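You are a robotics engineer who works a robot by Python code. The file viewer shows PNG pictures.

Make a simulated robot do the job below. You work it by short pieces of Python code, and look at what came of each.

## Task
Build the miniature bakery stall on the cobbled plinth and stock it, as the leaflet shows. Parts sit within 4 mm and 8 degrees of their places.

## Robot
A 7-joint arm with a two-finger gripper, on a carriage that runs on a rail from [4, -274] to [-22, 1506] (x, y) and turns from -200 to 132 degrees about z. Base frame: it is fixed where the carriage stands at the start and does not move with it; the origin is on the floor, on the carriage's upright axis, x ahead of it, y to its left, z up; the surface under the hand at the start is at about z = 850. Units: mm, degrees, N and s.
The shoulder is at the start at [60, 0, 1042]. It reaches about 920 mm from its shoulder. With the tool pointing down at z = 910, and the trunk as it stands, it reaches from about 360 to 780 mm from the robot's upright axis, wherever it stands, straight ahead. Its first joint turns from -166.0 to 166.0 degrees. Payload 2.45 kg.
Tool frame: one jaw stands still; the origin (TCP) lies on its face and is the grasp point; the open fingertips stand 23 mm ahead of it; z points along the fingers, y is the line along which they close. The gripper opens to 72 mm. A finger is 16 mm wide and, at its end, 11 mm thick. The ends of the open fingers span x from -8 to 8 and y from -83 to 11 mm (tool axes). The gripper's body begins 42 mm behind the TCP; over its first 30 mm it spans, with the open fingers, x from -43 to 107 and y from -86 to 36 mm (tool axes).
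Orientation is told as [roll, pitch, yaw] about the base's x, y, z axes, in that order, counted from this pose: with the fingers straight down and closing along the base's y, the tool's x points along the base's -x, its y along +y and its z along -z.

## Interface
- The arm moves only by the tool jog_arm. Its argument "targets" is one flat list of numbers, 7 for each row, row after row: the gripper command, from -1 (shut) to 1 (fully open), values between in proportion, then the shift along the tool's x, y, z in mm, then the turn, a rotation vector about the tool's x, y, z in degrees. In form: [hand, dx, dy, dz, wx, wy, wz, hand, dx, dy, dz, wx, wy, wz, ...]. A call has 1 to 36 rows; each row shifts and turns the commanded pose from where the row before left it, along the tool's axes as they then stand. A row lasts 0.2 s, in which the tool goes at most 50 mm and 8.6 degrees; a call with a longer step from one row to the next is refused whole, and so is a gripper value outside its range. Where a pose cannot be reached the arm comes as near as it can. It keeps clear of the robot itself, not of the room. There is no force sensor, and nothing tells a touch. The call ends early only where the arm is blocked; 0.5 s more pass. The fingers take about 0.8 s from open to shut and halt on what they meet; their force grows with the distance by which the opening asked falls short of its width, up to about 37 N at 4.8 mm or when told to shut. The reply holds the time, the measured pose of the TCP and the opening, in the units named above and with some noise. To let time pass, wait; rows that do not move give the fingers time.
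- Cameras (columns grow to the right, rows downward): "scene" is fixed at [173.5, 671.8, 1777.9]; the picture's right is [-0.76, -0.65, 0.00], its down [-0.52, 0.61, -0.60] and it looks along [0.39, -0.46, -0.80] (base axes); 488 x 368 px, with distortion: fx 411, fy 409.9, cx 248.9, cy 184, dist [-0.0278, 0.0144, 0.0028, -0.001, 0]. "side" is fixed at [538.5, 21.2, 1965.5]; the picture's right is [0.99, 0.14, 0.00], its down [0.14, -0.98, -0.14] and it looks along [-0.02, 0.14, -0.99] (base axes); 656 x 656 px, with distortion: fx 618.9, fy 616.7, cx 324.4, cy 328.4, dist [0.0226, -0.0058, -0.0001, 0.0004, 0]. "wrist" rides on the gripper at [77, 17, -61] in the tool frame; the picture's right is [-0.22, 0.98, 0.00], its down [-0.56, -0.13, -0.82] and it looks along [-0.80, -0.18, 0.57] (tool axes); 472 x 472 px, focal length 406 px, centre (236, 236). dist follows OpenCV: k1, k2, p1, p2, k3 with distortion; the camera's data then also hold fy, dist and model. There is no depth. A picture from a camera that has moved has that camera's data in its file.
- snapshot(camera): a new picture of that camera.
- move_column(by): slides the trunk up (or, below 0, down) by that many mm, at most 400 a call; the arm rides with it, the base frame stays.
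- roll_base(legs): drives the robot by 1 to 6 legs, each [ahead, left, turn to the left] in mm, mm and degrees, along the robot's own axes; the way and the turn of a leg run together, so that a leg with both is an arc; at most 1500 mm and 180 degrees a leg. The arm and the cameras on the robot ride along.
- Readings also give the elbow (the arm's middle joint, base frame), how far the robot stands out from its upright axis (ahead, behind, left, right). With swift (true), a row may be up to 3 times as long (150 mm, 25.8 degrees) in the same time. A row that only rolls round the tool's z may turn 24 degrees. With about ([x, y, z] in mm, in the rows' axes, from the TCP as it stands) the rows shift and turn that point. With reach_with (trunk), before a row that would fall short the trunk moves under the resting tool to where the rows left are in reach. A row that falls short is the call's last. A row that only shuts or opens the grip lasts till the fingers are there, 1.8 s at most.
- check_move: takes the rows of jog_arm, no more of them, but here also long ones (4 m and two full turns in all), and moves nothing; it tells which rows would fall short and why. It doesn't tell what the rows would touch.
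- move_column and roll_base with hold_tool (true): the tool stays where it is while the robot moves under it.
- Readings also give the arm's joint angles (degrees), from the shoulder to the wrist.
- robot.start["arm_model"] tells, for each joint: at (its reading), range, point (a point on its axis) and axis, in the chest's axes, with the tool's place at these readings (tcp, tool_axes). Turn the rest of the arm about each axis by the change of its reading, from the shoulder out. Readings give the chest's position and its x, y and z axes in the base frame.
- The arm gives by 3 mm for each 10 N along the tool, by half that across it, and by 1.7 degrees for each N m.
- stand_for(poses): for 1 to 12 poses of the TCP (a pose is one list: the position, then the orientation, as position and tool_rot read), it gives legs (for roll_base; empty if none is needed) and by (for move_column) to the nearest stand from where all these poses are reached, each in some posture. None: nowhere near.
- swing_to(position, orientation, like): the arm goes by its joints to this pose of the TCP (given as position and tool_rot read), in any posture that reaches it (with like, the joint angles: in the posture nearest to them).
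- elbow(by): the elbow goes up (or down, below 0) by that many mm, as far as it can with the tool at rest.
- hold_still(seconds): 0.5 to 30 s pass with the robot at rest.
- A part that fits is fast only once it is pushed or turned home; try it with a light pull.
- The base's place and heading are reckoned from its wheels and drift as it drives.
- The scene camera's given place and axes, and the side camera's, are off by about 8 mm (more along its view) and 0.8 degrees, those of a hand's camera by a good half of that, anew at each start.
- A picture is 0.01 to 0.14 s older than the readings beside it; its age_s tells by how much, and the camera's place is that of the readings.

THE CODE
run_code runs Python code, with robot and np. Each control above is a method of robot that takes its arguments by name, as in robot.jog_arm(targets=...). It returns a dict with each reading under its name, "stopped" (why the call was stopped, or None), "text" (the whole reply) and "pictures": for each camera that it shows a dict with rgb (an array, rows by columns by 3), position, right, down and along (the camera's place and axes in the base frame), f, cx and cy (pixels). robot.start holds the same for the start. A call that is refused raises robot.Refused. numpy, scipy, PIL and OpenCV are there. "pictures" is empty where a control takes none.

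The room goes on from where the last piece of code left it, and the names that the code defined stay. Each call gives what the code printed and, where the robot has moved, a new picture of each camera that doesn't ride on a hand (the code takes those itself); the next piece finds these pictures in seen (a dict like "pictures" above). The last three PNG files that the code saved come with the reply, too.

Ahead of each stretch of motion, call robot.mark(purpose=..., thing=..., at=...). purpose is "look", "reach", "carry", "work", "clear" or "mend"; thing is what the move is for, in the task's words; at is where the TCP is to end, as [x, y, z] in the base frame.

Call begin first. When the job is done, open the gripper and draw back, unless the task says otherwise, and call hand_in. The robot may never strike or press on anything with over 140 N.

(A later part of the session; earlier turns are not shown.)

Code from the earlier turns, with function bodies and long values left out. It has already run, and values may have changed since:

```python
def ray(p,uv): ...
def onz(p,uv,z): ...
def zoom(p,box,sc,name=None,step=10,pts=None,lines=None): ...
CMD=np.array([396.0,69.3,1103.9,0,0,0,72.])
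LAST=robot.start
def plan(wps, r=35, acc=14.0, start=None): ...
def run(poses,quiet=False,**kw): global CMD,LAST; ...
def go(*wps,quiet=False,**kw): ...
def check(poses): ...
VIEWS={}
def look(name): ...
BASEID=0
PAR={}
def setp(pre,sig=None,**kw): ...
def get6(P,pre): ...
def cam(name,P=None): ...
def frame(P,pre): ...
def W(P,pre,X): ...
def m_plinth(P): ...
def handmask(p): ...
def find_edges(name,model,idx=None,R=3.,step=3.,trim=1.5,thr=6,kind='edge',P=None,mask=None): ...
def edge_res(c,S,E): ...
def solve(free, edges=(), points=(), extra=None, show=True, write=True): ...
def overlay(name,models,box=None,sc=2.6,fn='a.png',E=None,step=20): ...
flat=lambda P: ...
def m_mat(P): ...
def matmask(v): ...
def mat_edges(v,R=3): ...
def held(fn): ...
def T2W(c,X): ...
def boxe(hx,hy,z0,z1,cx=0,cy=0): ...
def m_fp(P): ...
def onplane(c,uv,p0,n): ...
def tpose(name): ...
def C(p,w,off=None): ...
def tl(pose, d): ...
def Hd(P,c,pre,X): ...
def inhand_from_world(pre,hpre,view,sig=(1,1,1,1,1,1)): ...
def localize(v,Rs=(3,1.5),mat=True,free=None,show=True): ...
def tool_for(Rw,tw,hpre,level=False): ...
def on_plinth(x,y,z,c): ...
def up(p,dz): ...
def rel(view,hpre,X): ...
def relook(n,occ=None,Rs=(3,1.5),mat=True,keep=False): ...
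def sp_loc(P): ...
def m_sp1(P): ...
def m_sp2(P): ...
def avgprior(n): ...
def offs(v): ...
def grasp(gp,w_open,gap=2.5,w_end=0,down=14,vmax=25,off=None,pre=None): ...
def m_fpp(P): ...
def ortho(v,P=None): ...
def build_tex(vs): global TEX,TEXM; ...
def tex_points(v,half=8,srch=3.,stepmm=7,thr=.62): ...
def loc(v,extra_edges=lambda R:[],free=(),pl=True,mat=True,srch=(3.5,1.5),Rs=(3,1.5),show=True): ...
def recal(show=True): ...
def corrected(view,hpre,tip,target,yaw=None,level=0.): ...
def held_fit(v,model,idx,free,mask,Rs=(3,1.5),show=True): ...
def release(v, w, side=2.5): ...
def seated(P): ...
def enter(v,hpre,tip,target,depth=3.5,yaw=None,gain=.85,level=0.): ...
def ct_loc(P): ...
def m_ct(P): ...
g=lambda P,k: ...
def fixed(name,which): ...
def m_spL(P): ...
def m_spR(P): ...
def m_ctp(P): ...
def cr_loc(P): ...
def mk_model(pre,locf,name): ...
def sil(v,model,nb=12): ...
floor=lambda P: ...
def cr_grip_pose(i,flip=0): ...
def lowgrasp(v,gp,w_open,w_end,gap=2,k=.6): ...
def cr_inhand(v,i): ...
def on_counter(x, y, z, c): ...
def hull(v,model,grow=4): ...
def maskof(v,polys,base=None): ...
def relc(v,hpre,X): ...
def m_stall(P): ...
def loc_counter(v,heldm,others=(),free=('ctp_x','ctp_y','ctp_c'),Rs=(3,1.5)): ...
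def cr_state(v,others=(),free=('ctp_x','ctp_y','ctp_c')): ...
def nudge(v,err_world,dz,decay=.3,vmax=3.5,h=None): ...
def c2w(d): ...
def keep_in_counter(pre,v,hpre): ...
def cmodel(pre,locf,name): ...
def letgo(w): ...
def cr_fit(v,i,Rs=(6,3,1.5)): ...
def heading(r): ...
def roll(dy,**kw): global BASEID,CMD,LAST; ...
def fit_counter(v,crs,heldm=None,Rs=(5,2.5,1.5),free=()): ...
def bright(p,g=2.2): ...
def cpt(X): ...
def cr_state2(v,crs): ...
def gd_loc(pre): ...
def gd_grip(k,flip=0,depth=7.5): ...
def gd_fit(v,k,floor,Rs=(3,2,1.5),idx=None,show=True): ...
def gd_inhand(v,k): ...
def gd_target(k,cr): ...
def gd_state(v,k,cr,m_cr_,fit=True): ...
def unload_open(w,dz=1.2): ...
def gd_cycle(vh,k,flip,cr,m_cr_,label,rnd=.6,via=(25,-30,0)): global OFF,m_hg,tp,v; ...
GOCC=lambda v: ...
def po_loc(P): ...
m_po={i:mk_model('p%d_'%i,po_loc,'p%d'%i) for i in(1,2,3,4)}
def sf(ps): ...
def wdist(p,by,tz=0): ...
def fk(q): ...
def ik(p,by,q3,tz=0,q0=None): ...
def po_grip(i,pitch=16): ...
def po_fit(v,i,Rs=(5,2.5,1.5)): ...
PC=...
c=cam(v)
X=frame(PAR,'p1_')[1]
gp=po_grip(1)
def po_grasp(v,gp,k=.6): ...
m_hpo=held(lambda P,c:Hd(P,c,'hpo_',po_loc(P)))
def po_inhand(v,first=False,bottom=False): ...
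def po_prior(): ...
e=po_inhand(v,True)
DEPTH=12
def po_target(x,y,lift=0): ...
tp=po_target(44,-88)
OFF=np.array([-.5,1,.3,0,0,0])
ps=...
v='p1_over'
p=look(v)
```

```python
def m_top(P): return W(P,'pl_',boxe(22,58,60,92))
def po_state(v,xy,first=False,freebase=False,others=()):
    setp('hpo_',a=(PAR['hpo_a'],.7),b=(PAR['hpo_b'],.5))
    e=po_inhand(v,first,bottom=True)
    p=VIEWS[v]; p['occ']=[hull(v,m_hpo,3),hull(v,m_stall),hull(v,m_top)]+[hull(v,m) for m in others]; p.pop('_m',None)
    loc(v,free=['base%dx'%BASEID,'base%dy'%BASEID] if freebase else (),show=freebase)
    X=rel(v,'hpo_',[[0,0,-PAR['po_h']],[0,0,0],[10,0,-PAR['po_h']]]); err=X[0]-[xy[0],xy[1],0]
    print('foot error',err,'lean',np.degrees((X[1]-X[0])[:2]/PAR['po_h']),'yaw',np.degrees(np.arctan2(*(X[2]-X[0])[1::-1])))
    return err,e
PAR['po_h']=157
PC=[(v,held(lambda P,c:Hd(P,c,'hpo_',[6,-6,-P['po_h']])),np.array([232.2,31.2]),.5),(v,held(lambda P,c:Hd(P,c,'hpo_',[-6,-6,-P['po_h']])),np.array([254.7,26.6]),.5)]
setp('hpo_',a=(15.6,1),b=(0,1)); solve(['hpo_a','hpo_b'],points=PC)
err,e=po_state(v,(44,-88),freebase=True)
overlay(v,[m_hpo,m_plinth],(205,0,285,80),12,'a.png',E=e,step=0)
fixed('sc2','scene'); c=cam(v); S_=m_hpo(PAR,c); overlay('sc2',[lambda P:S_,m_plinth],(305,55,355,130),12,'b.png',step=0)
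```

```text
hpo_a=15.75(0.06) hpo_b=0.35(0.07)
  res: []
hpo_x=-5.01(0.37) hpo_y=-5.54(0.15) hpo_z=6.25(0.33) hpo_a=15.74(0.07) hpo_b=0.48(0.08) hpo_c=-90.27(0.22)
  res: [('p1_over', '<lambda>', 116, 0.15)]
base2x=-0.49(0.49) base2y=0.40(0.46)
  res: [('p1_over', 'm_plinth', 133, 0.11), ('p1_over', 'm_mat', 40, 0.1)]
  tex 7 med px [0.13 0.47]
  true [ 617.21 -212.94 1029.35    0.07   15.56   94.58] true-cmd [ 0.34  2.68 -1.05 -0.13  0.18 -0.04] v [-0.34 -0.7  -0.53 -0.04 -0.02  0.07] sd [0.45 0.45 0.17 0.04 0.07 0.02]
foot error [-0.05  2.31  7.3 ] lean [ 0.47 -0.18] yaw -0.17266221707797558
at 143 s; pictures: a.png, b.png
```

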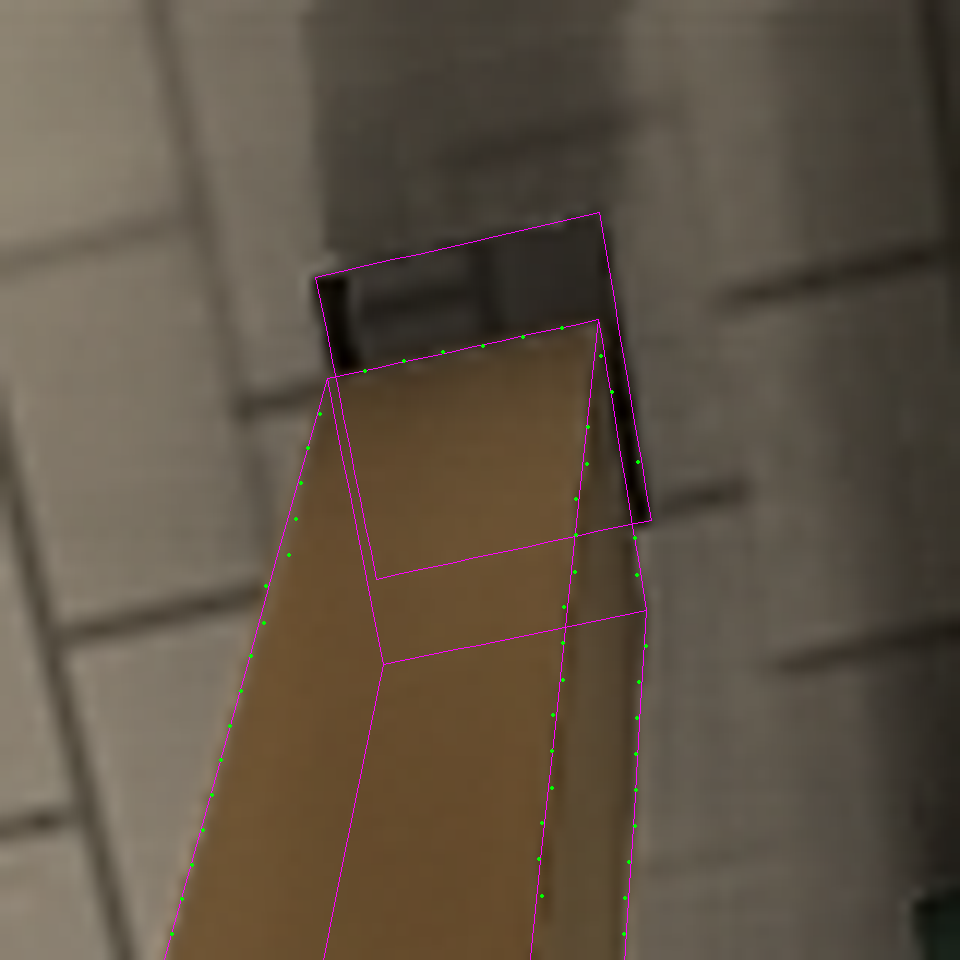

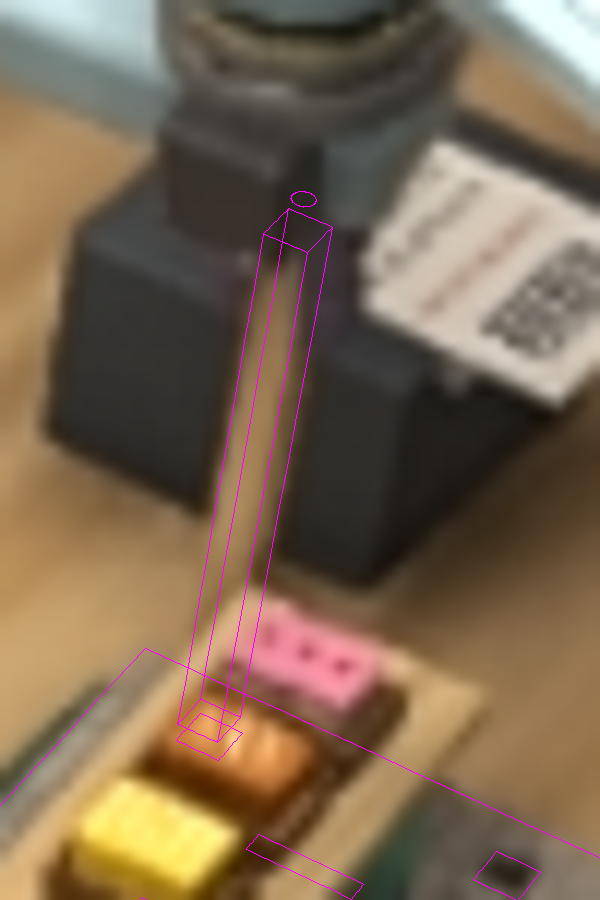

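```python
def p2w(d): return frame(PAR,'pl_')[0]@np.r_[d[:2],0]
BIAS=np.array([0,1.2,0])
robot.mark(purpose='work',thing='post',at=list(map(float,tp[:3])))
nudge(v,p2w(err),-err[2]+3.2,decay=.35)
v='p1_over2'; p=look(v); avgprior(v); err,e=po_state(v,(44,-88))
if np.abs(err[:2]).max()<1.2:
    nudge(v,p2w(err),-err[2]-3,decay=.1,h=.7)
    v='p1_in'; p=look(v); avgprior(v)
    def po_state2(v,xy,others=()):
        e=po_inhand(v); p=VIEWS[v]; p['occ']=[hull(v,m_hpo,3),hull(v,m_stall),hull(v,m_top)]+[hull(v,m) for m in others]; p.pop('_m',None); loc(v,show=False)
        X=rel(v,'hpo_',[[0,0,-PAR['po_h']],[0,0,0]]); err=X[0]-[xy[0],xy[1],0]; print('foot',err,'top',X[1]-[xy[0],xy[1],0]); return err,X[1]-[xy[0],xy[1],0]
    setp('hpo_',a=(PAR['hpo_a'],.1),b=(PAR['hpo_b'],.1))
    err,top=po_state2(v,(44,-88))
zoom(bright(p,1.4),(205,0,285,80),9,'a.png')
```

```text
nudge [ 0.34 -1.78] -4.102018559026692
t 143.8 rows 2 meas [ 617.9 -216.9 1027.4    0.1   15.6   94.7   10.6] meas-cmd [ 0.68  0.5   1.09 -0.09  0.22  0.08  7.6 ]
p1_over2 cam in tool [ 77.2   18.13 -60.33] age 0.022
hpo_x=-5.15(0.36) hpo_y=-5.48(0.14) hpo_z=6.38(0.32) hpo_a=15.77(0.07) hpo_b=0.45(0.08) hpo_c=-90.26(0.22)
  res: [('p1_over2', '<lambda>', 115, 0.18)]
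  tex 13 med px [0.18 0.4 ]
  true [ 617.64 -216.12 1026.62    0.02   15.61   94.55] true-cmd [ 0.43  1.28  0.32 -0.17  0.23 -0.07] v [ 0.57 -0.02 -0.12 -0.04 -0.06  0.07] sd [0.18 0.1  0.15 0.04 0.06 0.02]
foot error [ 0.26 -1.03  4.74] lean [ 0.4  -0.17] yaw -0.17420346519980542
  nudge [-0.29  1.01] -7.736182130285215
t 144.7 rows 3 meas [ 617.1 -214.9 1020.2    0.1   15.7   94.7   10.6] meas-cmd [ 0.18  1.49  1.63 -0.09  0.32  0.08  7.6 ]
p1_in cam in tool [ 77.25  17.21 -60.84] age 0.023
hpo_x=-5.25(0.31) hpo_y=-5.44(0.13) hpo_z=6.47(0.28) hpo_a=15.80(0.09) hpo_b=0.48(0.07) hpo_c=-90.28(0.20)
  res: [('p1_in', '<lambda>', 88, 0.18)]
  tex 11 med px [0.24 0.4 ]
  true [ 617.49 -214.58 1019.77   -0.01   15.7    94.53] true-cmd [ 0.57  1.81  1.21 -0.2   0.32 -0.09] v [ 0.21 -0.56 -0.22  0.03  0.03 -0.  ] sd [0.18 0.1  0.15 0.04 0.06 0.02]
foot [ 0.2   0.26 -1.98] top [  1.27  -0.   155.01]
at 145 s; pictures: scene, side, a.png
```

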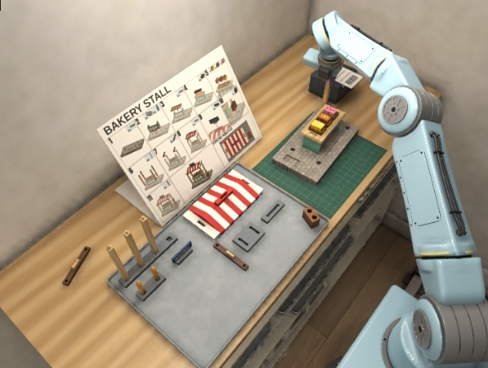

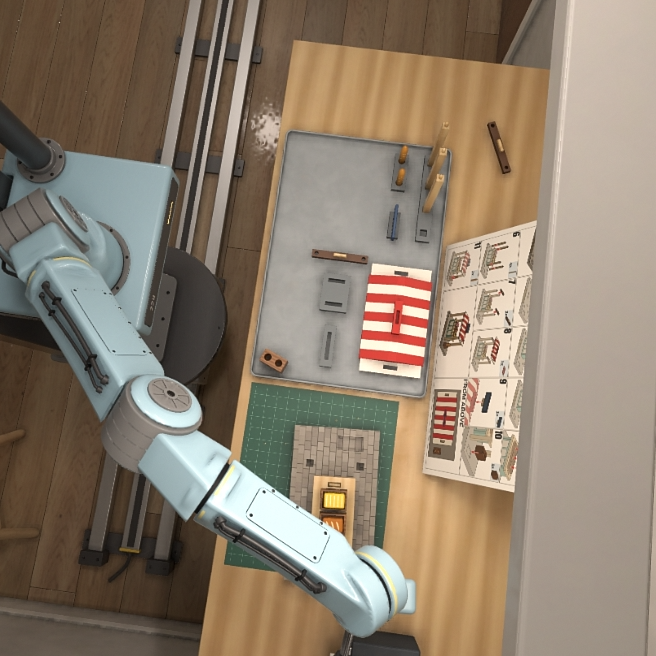

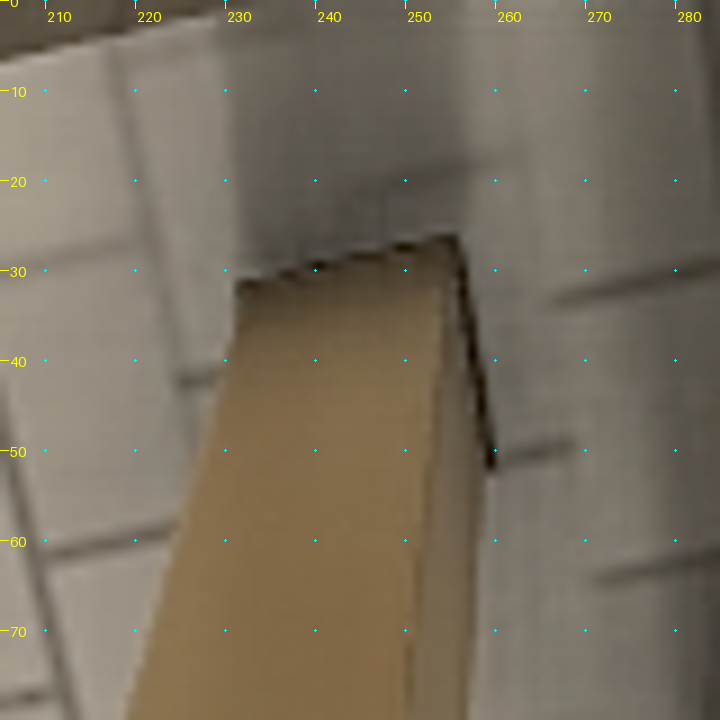

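```python
q=CMD+[-.7,0,-15,0,0,0,0]; r=go((q,5))
v='p1_seat'; p=look(v); avgprior(v); setp('hpo_',a=(PAR['hpo_a'],.3),z=(PAR['hpo_z'],1)); err,top=po_state2(v,(44,-88))
```

```text
t 145.9 rows 4 meas [ 615.9 -215.6 1012.7   -0.4   15.5   94.4   10.6] meas-cmd [-0.32  0.79  9.13 -0.59  0.12 -0.22  7.6 ]
p1_seat cam in tool [ 77.1   17.42 -59.58] age 0.024
hpo_x=-5.40(0.34) hpo_y=-5.37(0.13) hpo_z=6.65(0.30) hpo_a=15.77(0.16) hpo_b=0.39(0.08) hpo_c=-90.36(0.20)
  res: [('p1_seat', '<lambda>', 91, 0.14)]
  tex 14 med px [0.24 0.29]
  true [ 615.58 -214.91 1011.7    -0.46   15.56   94.43] true-cmd [-0.64  1.49  8.13 -0.65  0.18 -0.18] v [-0.2   0.01  0.46 -0.04 -0.01  0.18] sd [0.17 0.09 0.14 0.04 0.06 0.02]
foot [-0.37  0.29 -9.82] top [ -0.78  -0.29 147.18]
at 146 s; pictures: scene, side
```

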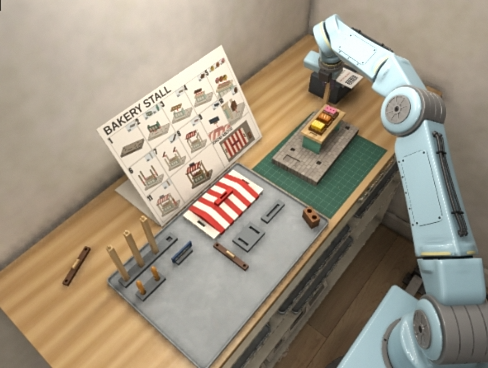

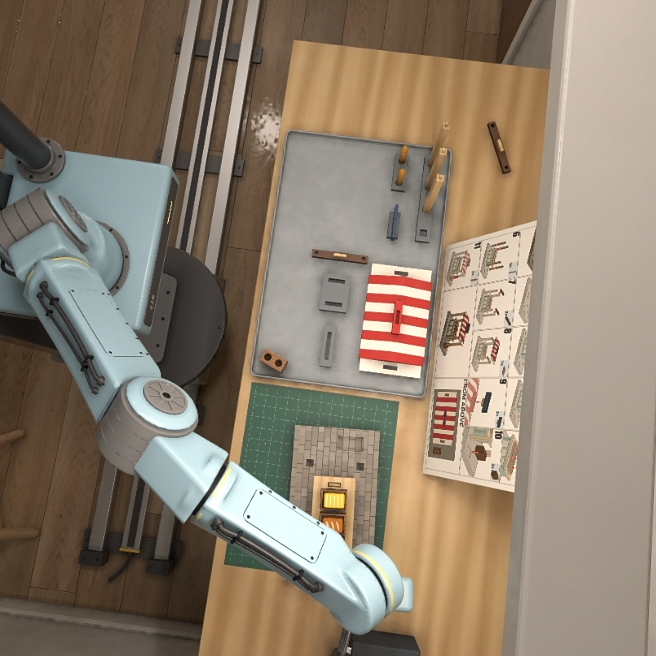

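```python
POST={}
def placed_post(name,xy):
    setp(name+'_',x=(xy[0],2),y=(xy[1],2),z=(147.2,.5),c=(0,1),a=(0,1),b=(0,1))
    f=lambda P:W(P,'pl_',W(P,name+'_',po_loc(P))); f.__name__=name; POST[name]=f
placed_post('FL',(44,-88))
def po_release_and_next(v,i):
    global OFF
    robot.mark(purpose='clear',thing='post',at=list(map(float,up(CMD,55)[:3])))
    q=CMD.copy(); q[2]=tpose(v)[2]-.8; q2=q.copy(); q2[6]=26; run([q,q2],quiet=True)
    gp=po_grip(i); robot.mark(purpose='reach',thing='post',at=list(map(float,gp[:3])))
    OFF=np.array([-2,1.5,.5,0,0,0]); h=tl(up(gp,44),[0,3,0])+[0,-6,0,0,0,0]
    a=tl(CMD,[0,4,0])+[0,0,3,0,0,0,0]; b=a+[0,14,48,0,0,0,0]
    ps=plan([(a,6,1.5),(b,28,22),(C(h+[-8,-70,10,0,0,0],26),46,35),(C(h,26),20)]); print(max(wdist(p,247) for p in ps)); run(ps)
    v='p%d_hover'%i; p=look(v); avgprior(v); print(offs(v))
    setp('p%d_'%i,x=(PAR['p%d_x'%i],3),y=(PAR['p%d_y'%i],3),z=(1014,.6),c=(1,.5),a=(0,.15),b=(0,.15))
    e=po_fit(v,i,Rs=(7,4,2,1.5)); overlay(v,[m_po[i]],(160,0,300,200),4,'b.png',E=e)
    res=np.median(np.abs(edge_res(cam(v),m_po[i](PAR),e))); return v,res,len(e)
for i in(2,3,4): PAR['p%d_x'%i]=PAR['p1_x']-.65*(i-1); PAR['p%d_y'%i]=PAR['p1_y']+46.2*(i-1); PAR['p%d_z'%i]=1014
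v,res,n=po_release_and_next('p1_seat',2); print(res,n)
```

```text
707.5106067498283
t 151.1 rows 20 meas [ 656.   439.6 1052.1   -0.1   16.    91.2   25.9] meas-cmd [-2.04 -0.54  0.99 -0.1   0.    0.4  -0.1 ]
p2_hover cam in tool [ 76.32  17.08 -60.64] age 0.045
[-2.14  0.68  0.65 -0.17 -0.01  0.4 ]
p2_x=665.34(0.11) p2_y=444.69(0.21) p2_z=1014.31(0.43) p2_c=1.38(0.28) p2_a=-0.14(0.13) p2_b=-0.06(0.07)
  res: [('p2_hover', 'p2', 98, 0.24)]
0.23944461251395888 98
at 151 s; pictures: scene, side, b.png
```

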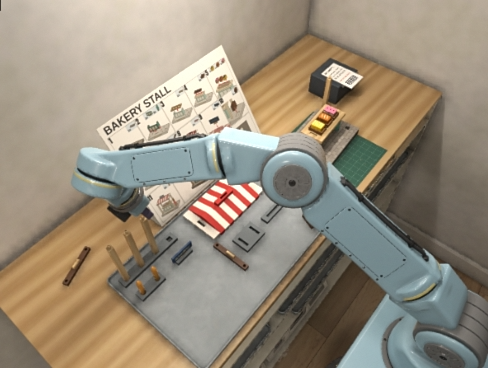

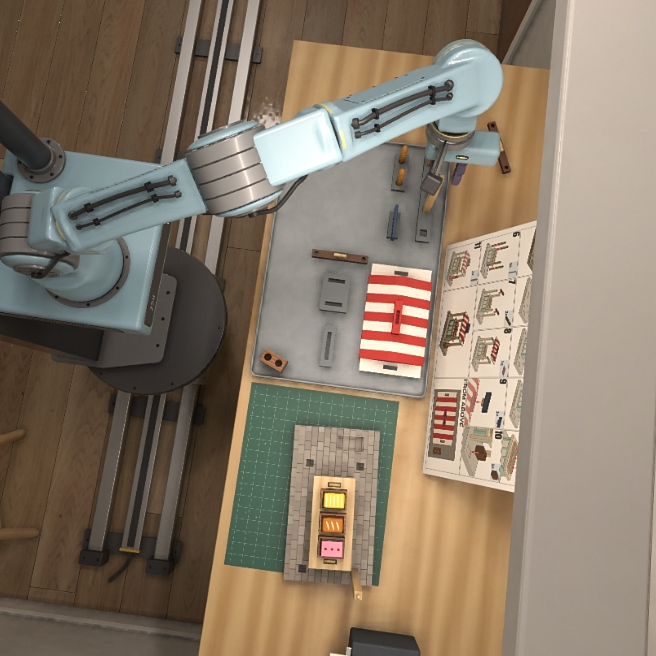

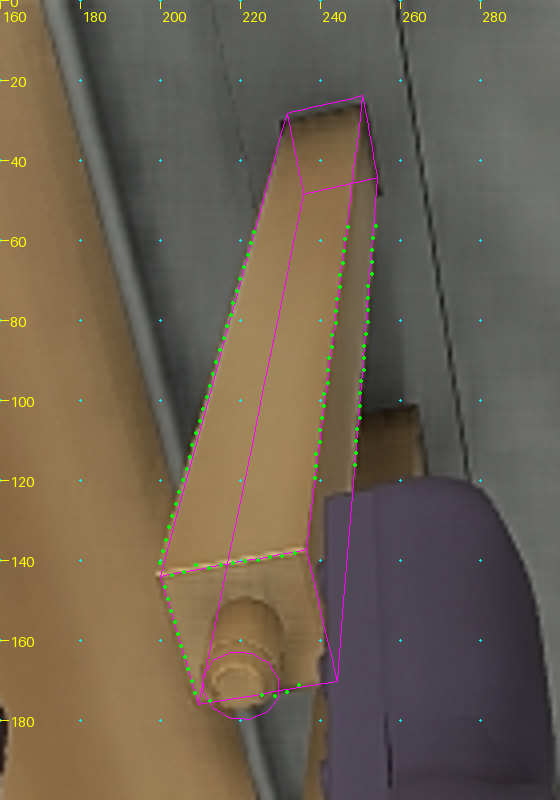

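```python
DEPTH=9.8
def po_pick_carry(vh,i,xy,via):
    global OFF,tp
    gp=po_grip(i); robot.mark(purpose='reach',thing='post',at=list(map(float,gp[:3])))
    off=offs(vh)*.7+np.array([-.9,.4,0,0,0,0]); g=lambda gap,dz:C(up(tl(gp,[0,gap,0]),dz),24,off)
    ps=plan([(g(3,26),14,6),(g(2,4),12,2),(g(0,0),5)]); q=ps[-1].copy(); q[6]=3; run(np.vstack([ps,q]))
    v='p%d_grip'%i; p=look(v); avgprior(v); print(offs(v)); assert 9<LAST['width']<13
    inhand_from_world('p%d_'%i,'hpo_',v); po_prior(); setp('hpo_',y=(-5.4,.3),b=(.3,.3),a=(PAR['hpo_a'],.15)); e=po_inhand(v,True)
    setp('hpo_',b=(.35,.3))
    tp=po_target(*xy); print(tp); OFF=np.array([0,1.6,0,0,0,0])
    ps=plan([(up(CMD,24),14,0),(up(CMD,64)+[-8,-25,0,0,0,0,0],30,25)]+[(C(po_target(*w[:3]),3),w[3],w[4]) for w in via]+[(C(up(tp,24),3),12,4),(C(up(tp,14.3),3),7)])
    t=check(ps); print(len(ps),max(wdist(p,247) for p in ps),t); assert 'every row' in t
    robot.mark(purpose='carry',thing='post',at=list(map(float,tp[:3]))); run(ps)
    v='p%d_over'%i; p=look(v); avgprior(v)
    err,e=po_state(v,xy,first=True,others=list(POST.values()))
    overlay(v,[m_hpo,m_plinth],(205,0,285,80),9,'a.png',E=e,step=0)
    return v,err
v,err=po_pick_carry('p2_hover',2,(-44,-88),[(-30,330,58,46,60),(-60,90,42,46,30),(-59,-78,30,36,14)])
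```

```text
t 153.0 rows 6 meas [ 659.6  446.9 1008.5   -0.1   16.1   91.1   11. ] meas-cmd [-3.08  0.45  1.03 -0.22  0.09 -0.    8.  ]
p2_grip cam in tool [ 77.38  17.11 -59.4 ] age 0.03
[-3.13  1.02  0.27 -0.33  0.05 -0.02]
hpo_ [ -4.59  -5.76   5.49  15.91   0.08 -89.73]
hpo_x=-5.30(0.31) hpo_y=-5.24(0.13) hpo_z=6.42(0.28) hpo_a=15.79(0.13) hpo_b=0.36(0.10) hpo_c=-90.11(0.21)
  res: [('p2_grip', '<lambda>', 95, 0.16)]
[ 528.71 -221.38 1011.96   -0.33   15.79   94.47]
23 674.8888182494165 every row is in reach
t 158.1 rows 23 meas [ 527.9 -224.9 1028.9   -0.5   16.    94.5   11. ] meas-cmd [-0.81 -1.92  2.64 -0.17  0.21  0.03  8.  ]
p2_over cam in tool [ 74.66  16.55 -60.51] age 0.017
hpo_x=-5.03(0.34) hpo_y=-5.42(0.14) hpo_z=6.16(0.31) hpo_a=15.81(0.07) hpo_b=0.48(0.08) hpo_c=-90.33(0.23)
  res: [('p2_over', '<lambda>', 125, 0.19)]
  tex 31 med px [0.17 0.33]
  true [ 528.07 -222.43 1027.38   -0.67   15.84   94.54] true-cmd [-0.64  0.55  1.12 -0.34  0.05  0.08] v [-0.4  -1.16 -0.51 -0.01 -0.03  0.16] sd [0.16 0.08 0.1  0.03 0.04 0.02]
foot error [ 0.15 -0.86  5.33] lean [-0.26  0.03] yaw -0.06923955790768697
at 158 s; pictures: scene, side, a.png
```

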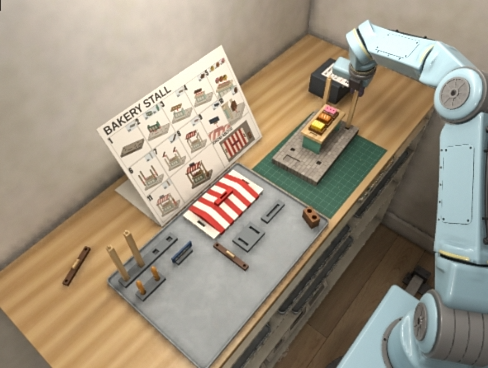

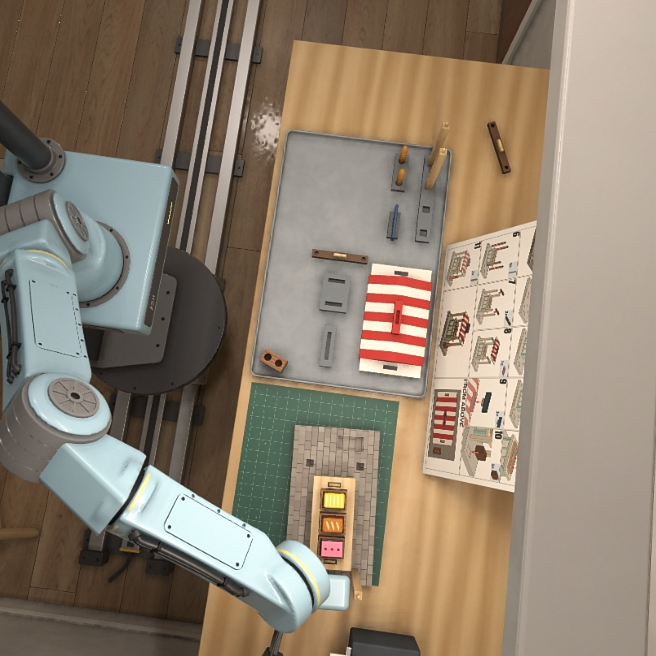

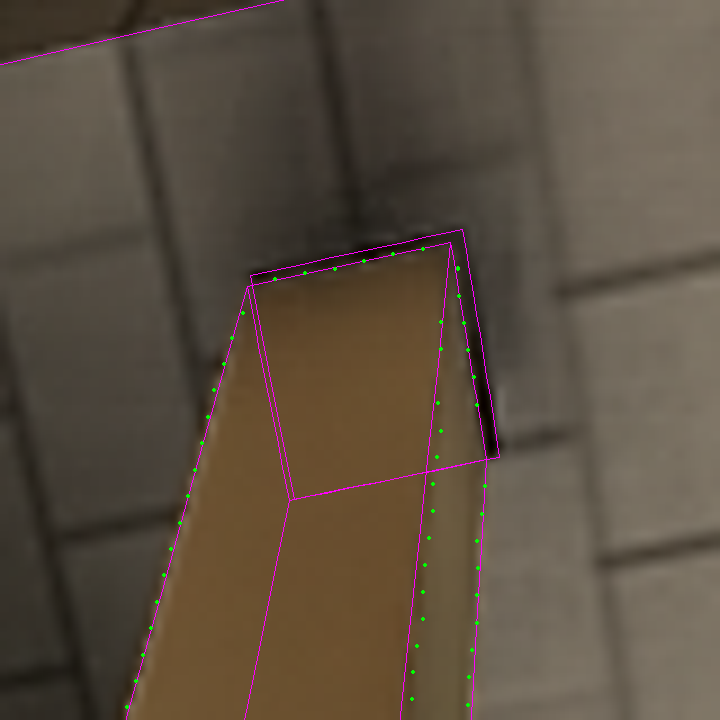

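```python
def po_insert(v,err,i,xy):
    robot.mark(purpose='work',thing='post',at=list(map(float,tp[:3]))); oth=list(POST.values())
    if np.abs(err[:2]).max()>1.4:
        nudge(v,p2w(err),min(-err[2]+3.2,-.5),decay=.3)
        v='p%d_over2'%i; p=look(v); avgprior(v); err,e=po_state(v,xy,others=oth)
        if np.abs(err[:2]).max()>1.4: return v,None
    nudge(v,p2w(err),-err[2]-3,decay=.15,h=.7)
    v='p%d_in'%i; p=look(v); avgprior(v); setp('hpo_',a=(PAR['hpo_a'],.1),b=(PAR['hpo_b'],.1)); err,top=po_state2(v,xy,oth)
    if err[2]>-.8 or np.abs(err[:2]).max()>1.2: return v,None
    q=CMD.copy(); q[:2]-=.6*p2w(top)[:2]; q[2]=tpose(v)[2]+(147.2-top[2])-3.5; go((q,5))
    v='p%d_seat'%i; p=look(v); avgprior(v); setp('hpo_',a=(PAR['hpo_a'],.3),z=(PAR['hpo_z'],1)); err,top=po_state2(v,xy,oth)
    return v,(abs(top[2]-147.2)<1 and np.abs(top[:2]).max()<3)
v,ok=po_insert(v,err,2,(-44,-88)); print(v,ok)
if ok:
    placed_post('BL',(-44,-88)); v,res,n=po_release_and_next(v,3); print(res,n)
```

```text
nudge [-0.31  0.75] -8.332560213916054
t 159.0 rows 3 meas [ 528.7 -221.1 1019.8   -0.5   16.    94.6   11. ] meas-cmd [ 0.3   1.13  1.87 -0.17  0.21  0.13  8.  ]
p2_in cam in tool [ 76.39  17.41 -59.6 ] age 0.034
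hpo_x=-5.21(0.30) hpo_y=-5.35(0.12) hpo_z=6.38(0.27) hpo_a=15.78(0.09) hpo_b=0.51(0.07) hpo_c=-90.26(0.20)
  res: [('p2_in', '<lambda>', 93, 0.16)]
  tex 28 med px [0.19 0.34]
  true [ 528.32 -221.11 1018.9    -0.62   15.87   94.6 ] true-cmd [-0.08  1.12  0.97 -0.29  0.07  0.13] v [-0.36 -1.69  0.48 -0.07  0.04  0.19] sd [0.15 0.08 0.1  0.03 0.04 0.02]
foot [ 0.15  0.19 -2.9 ] top [ -0.28   0.41 154.1 ]
t 159.7 rows 2 meas [ 529.3 -222.6 1013.2   -0.3   15.9   94.5   11. ] meas-cmd [ 0.71 -0.14  4.7   0.03  0.11  0.03  8.  ]
p2_seat cam in tool [ 77.07  18.16 -60.29] age 0.035
hpo_x=-5.64(0.33) hpo_y=-5.21(0.13) hpo_z=6.78(0.30) hpo_a=15.89(0.16) hpo_b=0.55(0.08) hpo_c=-90.19(0.20)
  res: [('p2_seat', '<lambda>', 93, 0.14)]
  tex 27 med px [0.16 0.38]
  true [ 529.21 -221.54 1012.2    -0.48   15.93   94.57] true-cmd [ 0.62  0.92  3.7  -0.15  0.14  0.1 ] v [ 0.82  0.26 -0.17  0.06  0.01  0.03] sd [0.14 0.07 0.1  0.03 0.04 0.02]
foot [ 0.36 -0.51 -9.11] top [  0.44  -0.39 147.89]
p2_seat True
690.9154272676687
t 165.0 rows 21 meas [ 656.1  490.  1051.    -0.2   16.1   90.9   26.1] meas-cmd [-1.29  3.66 -0.11 -0.2   0.1   0.1   0.1 ]
p3_hover cam in tool [ 76.25  17.57 -61.84] age 0.039
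[-1.61  5.03  0.08 -0.29  0.14  0.08]
p3_x=664.88(0.09) p3_y=490.52(0.18) p3_z=1014.01(0.40) p3_c=1.45(0.27) p3_a=-0.17(0.13) p3_b=-0.09(0.07)
  res: [('p3_hover', 'p3', 102, 0.26)]
0.25822919292320945 102
at 165 s; pictures: scene, side, b.png
```

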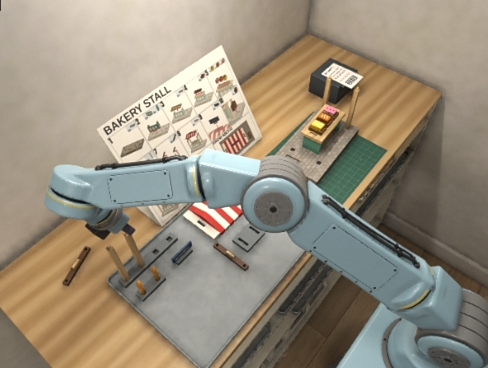

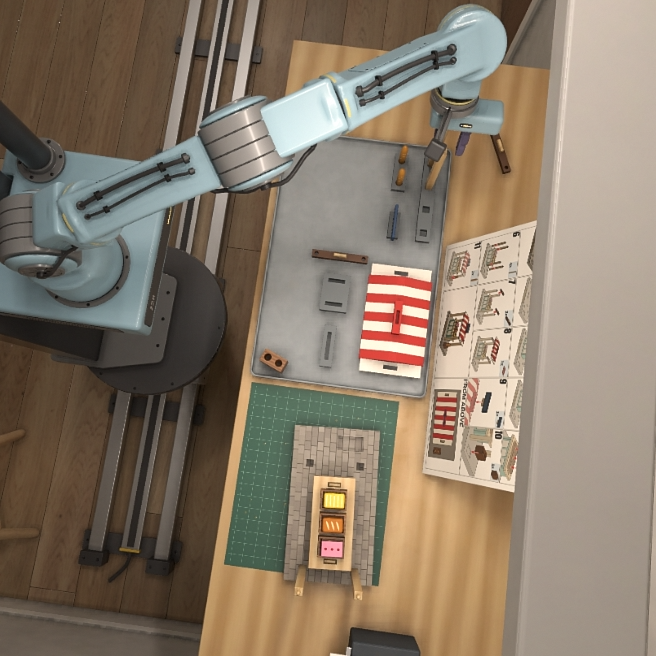

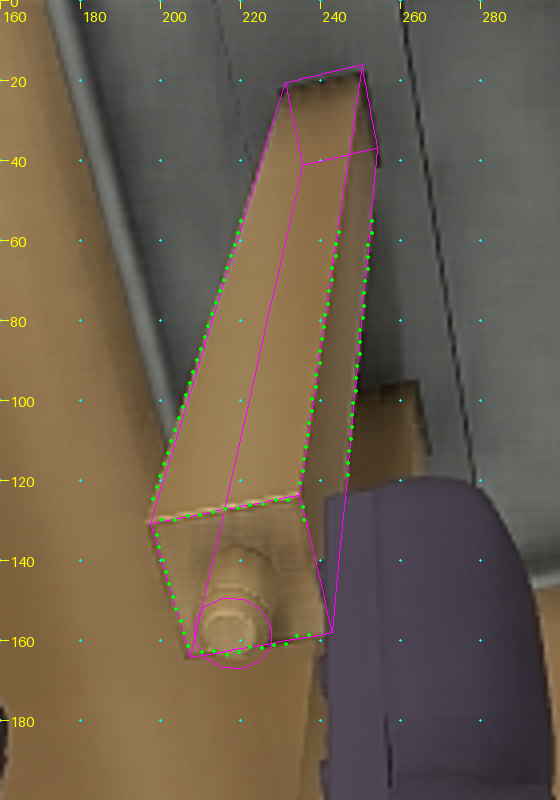

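```python
v,err=po_pick_carry('p3_hover',3,(44,88),[(68,255,58,46,40),(44,100,42,36,14)])
assert np.abs(err[:2]).max()<5 and err[2]>1.8
v,ok=po_insert(v,err,3,(44,88)); print(v,ok)
if ok:
    placed_post('FR',(44,88)); v,res,n=po_release_and_next(v,4); print(res,n)
```

```text
t 167.1 rows 6 meas [ 659.5  489.2 1007.1    0.1   15.8   91.5   10.7] meas-cmd [-2.33 -0.03 -0.47 -0.1  -0.1   0.11  7.7 ]
p3_grip cam in tool [ 76.63  16.81 -60.39] age 0.041
[-2.17  0.95 -0.91 -0.18 -0.08 -0.05]
hpo_ [ -1.79  -5.22   7.14  15.65  -0.14 -89.92]
hpo_x=-2.95(0.33) hpo_y=-5.28(0.14) hpo_z=7.47(0.29) hpo_a=15.58(0.13) hpo_b=0.36(0.10) hpo_c=-90.11(0.22)
  res: [('p3_grip', '<lambda>', 93, 0.14)]
[ 603.08  -41.65 1011.6    -0.33   15.58   94.48]
19 691.113973578071 every row is in reach
t 171.3 rows 19 meas [ 603.9  -46.9 1029.1   -0.1   15.9   94.5   10.7] meas-cmd [ 0.82 -3.65  3.2   0.23  0.32  0.02  7.7 ]
p3_over cam in tool [ 73.35  16.29 -60.13] age 0.044
hpo_x=-2.63(0.40) hpo_y=-5.45(0.16) hpo_z=7.66(0.34) hpo_a=15.50(0.08) hpo_b=0.59(0.09) hpo_c=-90.33(0.25)
  res: [('p3_over', '<lambda>', 121, 0.25)]
  tex 61 med px [0.24 0.07]
  true [ 604.24  -44.3  1027.99   -0.18   15.79   94.55] true-cmd [ 1.16 -1.05  2.1   0.15  0.2   0.08] v [-0.3  -2.21  0.64 -0.05  0.09  0.01] sd [0.16 0.16 0.15 0.06 0.05 0.03]
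foot error [ 0.25 -3.13  6.69] lean [0.32 0.28] yaw -0.20324725282048994
  nudge [-0.14  2.42] -3.4850842639241817
t 172.1 rows 2 meas [ 603.2  -40.7 1023.8   -0.1   15.9   94.4   10.7] meas-cmd [ 0.26  0.13  1.39  0.23  0.32 -0.08  7.7 ]
p3_over2 cam in tool [ 77.11  17.76 -60.83] age 0.028
hpo_x=-2.43(0.41) hpo_y=-5.54(0.16) hpo_z=7.45(0.35) hpo_a=15.40(0.08) hpo_b=0.64(0.10) hpo_c=-90.33(0.26)
  res: [('p3_over2', '<lambda>', 116, 0.24)]
  tex 63 med px [0.2  0.06]
  true [ 602.76  -40.13 1023.5    -0.14   15.84   94.51] true-cmd [-0.18  0.7   1.09  0.19  0.25  0.03] v [ 0.26 -0.66 -0.19 -0.06  0.06 -0.02] sd [0.16 0.16 0.14 0.05 0.05 0.03]
foot error [-1.06  0.89  1.94] lean [0.41 0.43] yaw -0.2676198215892446
  nudge [ 1.1  -0.88] -4.9390040398873225
t 173.3 rows 2 meas [ 602.8  -43.2 1018.9   -0.2   15.8   94.5   10.7] meas-cmd [-1.23 -1.49  1.43  0.13  0.22  0.02  7.7 ]
p3_in cam in tool [ 75.11  17.21 -60.91] age 0.046
hpo_x=-2.85(0.35) hpo_y=-5.33(0.15) hpo_z=7.81(0.29) hpo_a=15.40(0.09) hpo_b=0.69(0.07) hpo_c=-90.33(0.23)
  res: [('p3_in', '<lambda>', 92, 0.36)]
  tex 59 med px [0.23 0.1 ]
  true [ 603.7   -41.32 1018.35   -0.38   15.67   94.45] true-cmd [-0.33  0.39  0.88 -0.05  0.09 -0.02] v [ 0.91 -1.39 -0.07 -0.04  0.06 -0.02] sd [0.15 0.15 0.14 0.06 0.05 0.03]
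foot [ 0.07 -0.24 -2.73] top [  0.68   0.49 154.26]
t 174.0 rows 2 meas [ 603.1  -41.  1012.2   -0.3   15.8   94.5   10.7] meas-cmd [-0.55  1.03  4.41  0.03  0.22  0.02  7.7 ]
p3_seat cam in tool [ 76.85  15.83 -61.17] age 0.046
hpo_x=-3.07(0.43) hpo_y=-5.32(0.17) hpo_z=8.27(0.37) hpo_a=15.52(0.19) hpo_b=0.70(0.08) hpo_c=-90.29(0.24)
  res: [('p3_seat', '<lambda>', 88, 0.3)]
  tex 57 med px [0.23 0.07]
  true [ 604.33  -40.18 1011.99   -0.33   15.75   94.43] true-cmd [ 0.68  1.85  4.2   0.    0.17 -0.04] v [-0.15 -0.75 -0.28  0.    0.02  0.06] sd [0.15 0.15 0.14 0.05 0.05 0.03]
foot [ 0.57  0.88 -8.6 ] top [  1.39   1.49 148.4 ]
p3_seat False
at 174 s; pictures: scene, side, a.png
```

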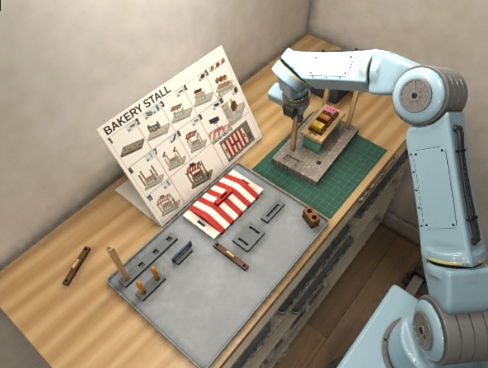

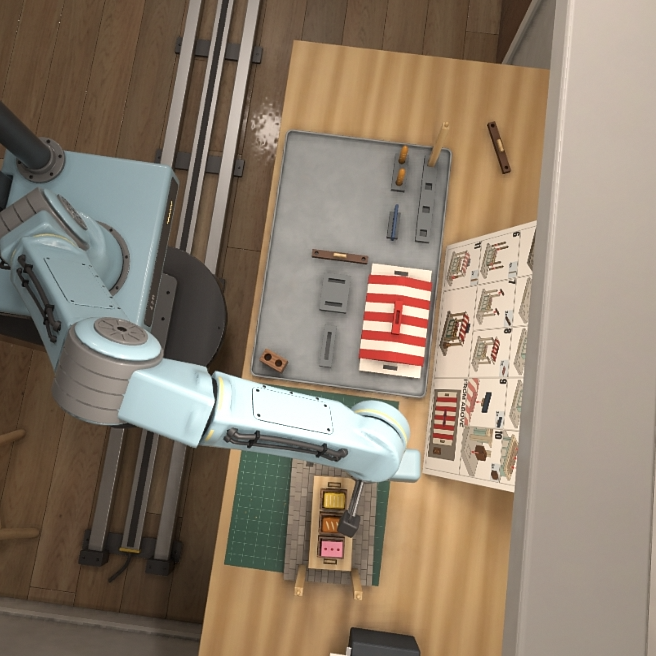

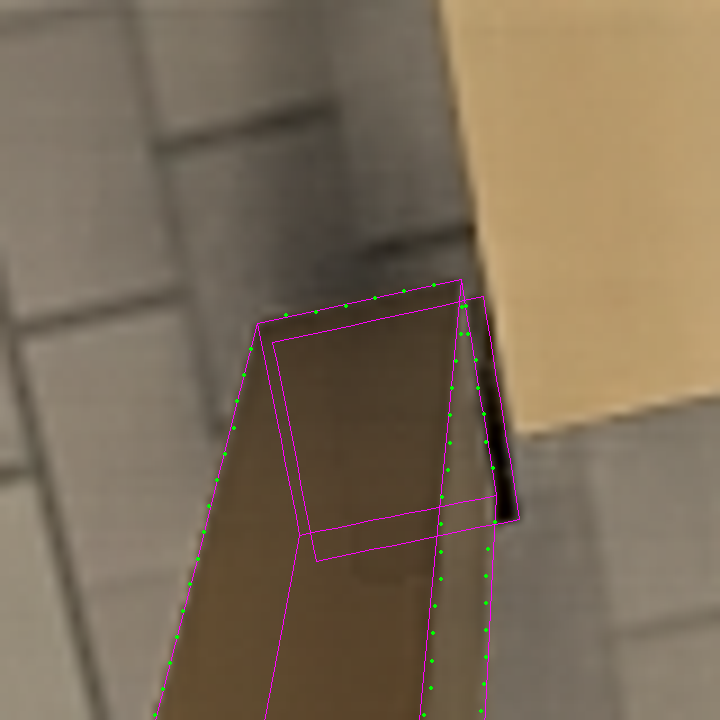

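```python
placed_post('FR',(44,88)); v,res,n=po_release_and_next(v,4); print(res,n)
assert res<.4 and n>70
v,err=po_pick_carry('p4_hover',4,(-44,88),[(112,560,60,46,25),(-20,330,58,46,50),(-44,104,40,36,14)])
assert np.abs(err[:2]).max()<5 and err[2]>1.8
v,ok=po_insert(v,err,4,(-44,88)); print(v,ok)
```

```text
710.9556279076003
t 178.8 rows 18 meas [ 653.7  530.5 1051.1   -0.4   16.    91.    25.5] meas-cmd [-3.04 -2.04 -0.01 -0.4   0.    0.2  -0.5 ]
p4_hover cam in tool [ 74.96  16.54 -61.22] age 0.033
[-2.91 -0.07 -0.26 -0.43 -0.02  0.19]
p4_x=664.09(0.09) p4_y=536.95(0.20) p4_z=1014.34(0.39) p4_c=1.61(0.27) p4_a=-0.13(0.13) p4_b=-0.02(0.06)
  res: [('p4_hover', 'p4', 109, 0.26)]
0.25695936766509947 109
t 180.8 rows 6 meas [ 660.   539.1 1008.4    0.4   16.1   91.6   10.8] meas-cmd [-1.95 -0.12  0.27  0.1   0.09  0.12  7.8 ]
p4_grip cam in tool [ 75.1   16.87 -61.16] age 0.018
[-1.88  1.72 -0.01 -0.02  0.11  0.07]
hpo_ [ -5.66  -3.89   4.86  16.    -0.32 -89.94]
hpo_x=-6.96(0.29) hpo_y=-5.19(0.12) hpo_z=5.38(0.27) hpo_a=15.80(0.12) hpo_b=0.24(0.10) hpo_c=-89.67(0.21)
  res: [('p4_grip', '<lambda>', 92, 0.14)]
[ 515.13  -43.98 1012.5    -0.45   15.8    94.02]
21 714.248070663983 every row is in reach
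t 185.4 rows 21 meas [ 516.6  -46.1 1029.    -0.4   15.9   94.2   10.8] meas-cmd [ 1.47 -0.52  2.2   0.05  0.1   0.18  7.8 ]
p4_over cam in tool [ 75.59  18.24 -60.43] age 0.022
hpo_x=-6.40(0.33) hpo_y=-5.27(0.13) hpo_z=5.33(0.30) hpo_a=15.36(0.06) hpo_b=0.30(0.08) hpo_c=-90.00(0.23)
  res: [('p4_over', '<lambda>', 124, 0.24)]
  tex 31 med px [0.09 0.08]
  true [ 516.    -44.59 1028.52   -0.51   15.95   94.21] true-cmd [ 0.87  1.    1.71 -0.06  0.16  0.19] v [ 0.42 -0.75  0.59  0.01  0.07  0.06] sd [0.14 0.17 0.1  0.06 0.04 0.02]
foot error [ 1.44 -1.72  6.04] lean [-0.19  0.59] yaw -0.0984297340191845
  nudge [-1.31  1.54] -2.8386009132593015
t 186.1 rows 2 meas [ 514.9  -44.1 1025.3   -0.4   15.9   94.2   10.8] meas-cmd [ 1.08 -0.05  1.34  0.05  0.1   0.18  7.8 ]
p4_over2 cam in tool [ 76.31  18.56 -61.58] age 0.022
hpo_x=-6.39(0.33) hpo_y=-5.30(0.14) hpo_z=5.32(0.31) hpo_a=15.60(0.06) hpo_b=0.33(0.09) hpo_c=-90.14(0.23)
  res: [('p4_over2', '<lambda>', 119, 0.25)]
  tex 31 med px [0.08 0.07]
  true [ 514.48  -42.53 1025.14   -0.51   15.96   94.2 ] true-cmd [ 0.66  1.52  1.18 -0.06  0.16  0.18] v [ 0.91 -0.28 -0.37 -0.    0.01  0.11] sd [0.14 0.16 0.1  0.06 0.04 0.02]
foot error [0.14 1.09 2.65] lean [-0.2   0.36] yaw -0.2485881878176279
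  nudge [ 0.04 -1.05] -5.651484792107453
t 186.8 rows 2 meas [ 513.3  -44.2 1020.    -0.5   16.1   94.2   10.8] meas-cmd [-0.56  0.9   1.69 -0.05  0.3   0.18  7.8 ]
p4_in cam in tool [ 74.49  17.66 -59.84] age 0.023
hpo_x=-6.73(0.30) hpo_y=-5.15(0.12) hpo_z=5.67(0.28) hpo_a=15.50(0.09) hpo_b=0.26(0.07) hpo_c=-90.36(0.20)
  res: [('p4_in', '<lambda>', 91, 0.28)]
  tex 35 med px [0.12 0.11]
  true [ 513.93  -42.41 1018.75   -0.58   16.14   94.15] true-cmd [ 0.07  2.68  0.44 -0.13  0.34  0.13] v [ 1.21 -1.49  0.66 -0.02  0.07 -0.06] sd [0.13 0.16 0.09 0.06 0.04 0.02]
foot [-0.03  0.27 -3.28] top [ -1.12   2.02 153.71]
t 187.5 rows 2 meas [ 515.1  -43.7 1013.6   -0.4   15.9   94.2   10.8] meas-cmd [0.48 2.55 4.85 0.05 0.1  0.18 7.8 ]
p4_seat cam in tool [ 76.56  17.19 -60.97] age 0.024
hpo_x=-6.81(0.34) hpo_y=-5.11(0.13) hpo_z=5.76(0.31) hpo_a=15.32(0.16) hpo_b=0.34(0.08) hpo_c=-90.24(0.21)
  res: [('p4_seat', '<lambda>', 89, 0.22)]
  tex 34 med px [0.1  0.11]
  true [ 515.02  -43.37 1013.15   -0.41   16.03   94.21] true-cmd [0.39 2.89 4.4  0.04 0.23 0.19] v [-0.04 -1.09 -0.05  0.02  0.03  0.08] sd [0.12 0.15 0.09 0.06 0.04 0.02]
foot [ 0.21 -1.03 -8.8 ] top [ -0.12   0.91 148.19]
p4_seat True
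at 188 s; pictures: scene, side, b.png, a.png
```

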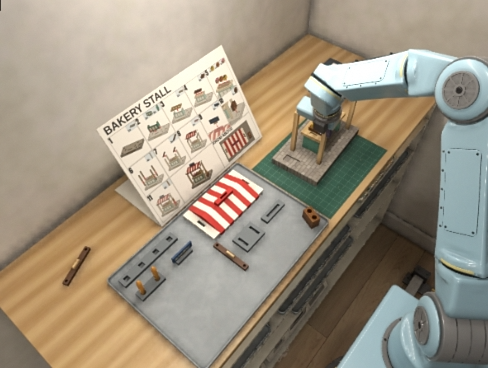

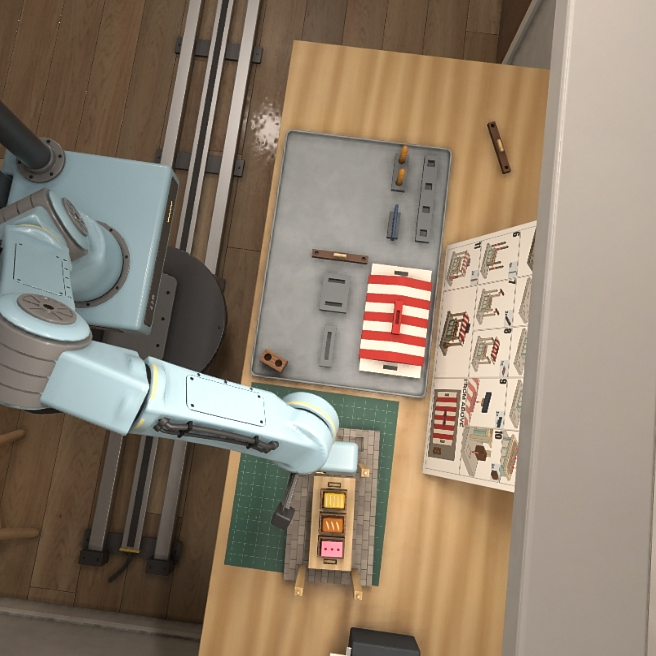

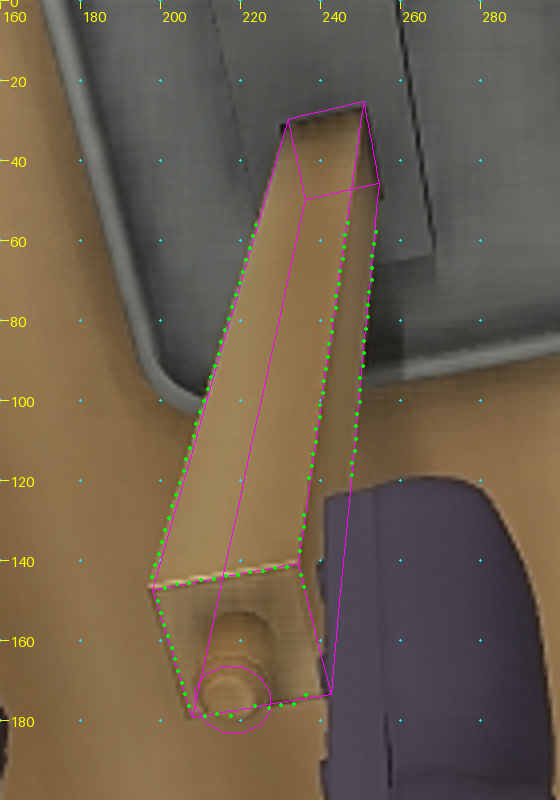

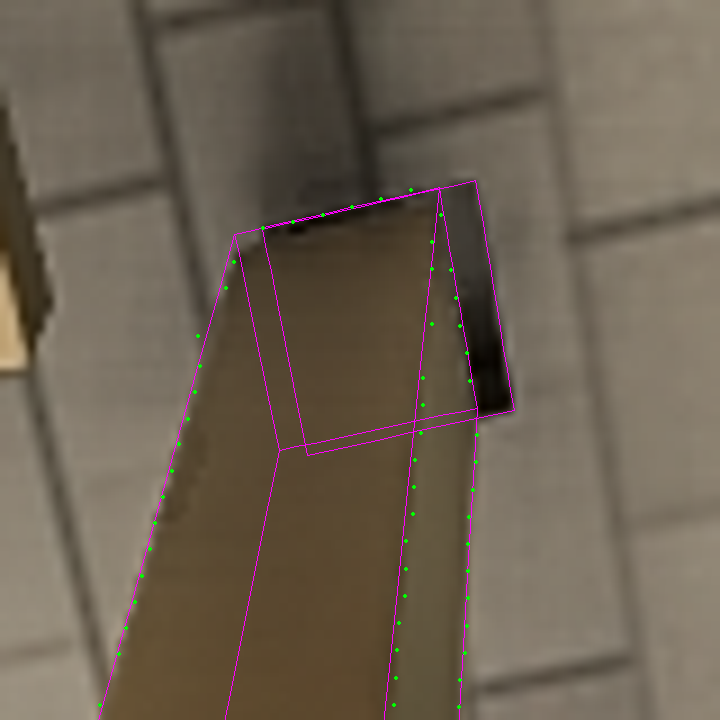

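```python
fixed('sd9','side'); fixed('sc9','scene')
zoom(VIEWS['sd9'],(150,0,656,656),1.6,'a.png',step=50)
zoom(VIEWS['sc9'],(0,0,488,368),2.2,'b.png',step=50)
zoom(VIEWS['p4_seat'],(0,0,472,472),2,'c.png',step=50)
```

```text
at 188 s; pictures: a.png, b.png, c.png
```

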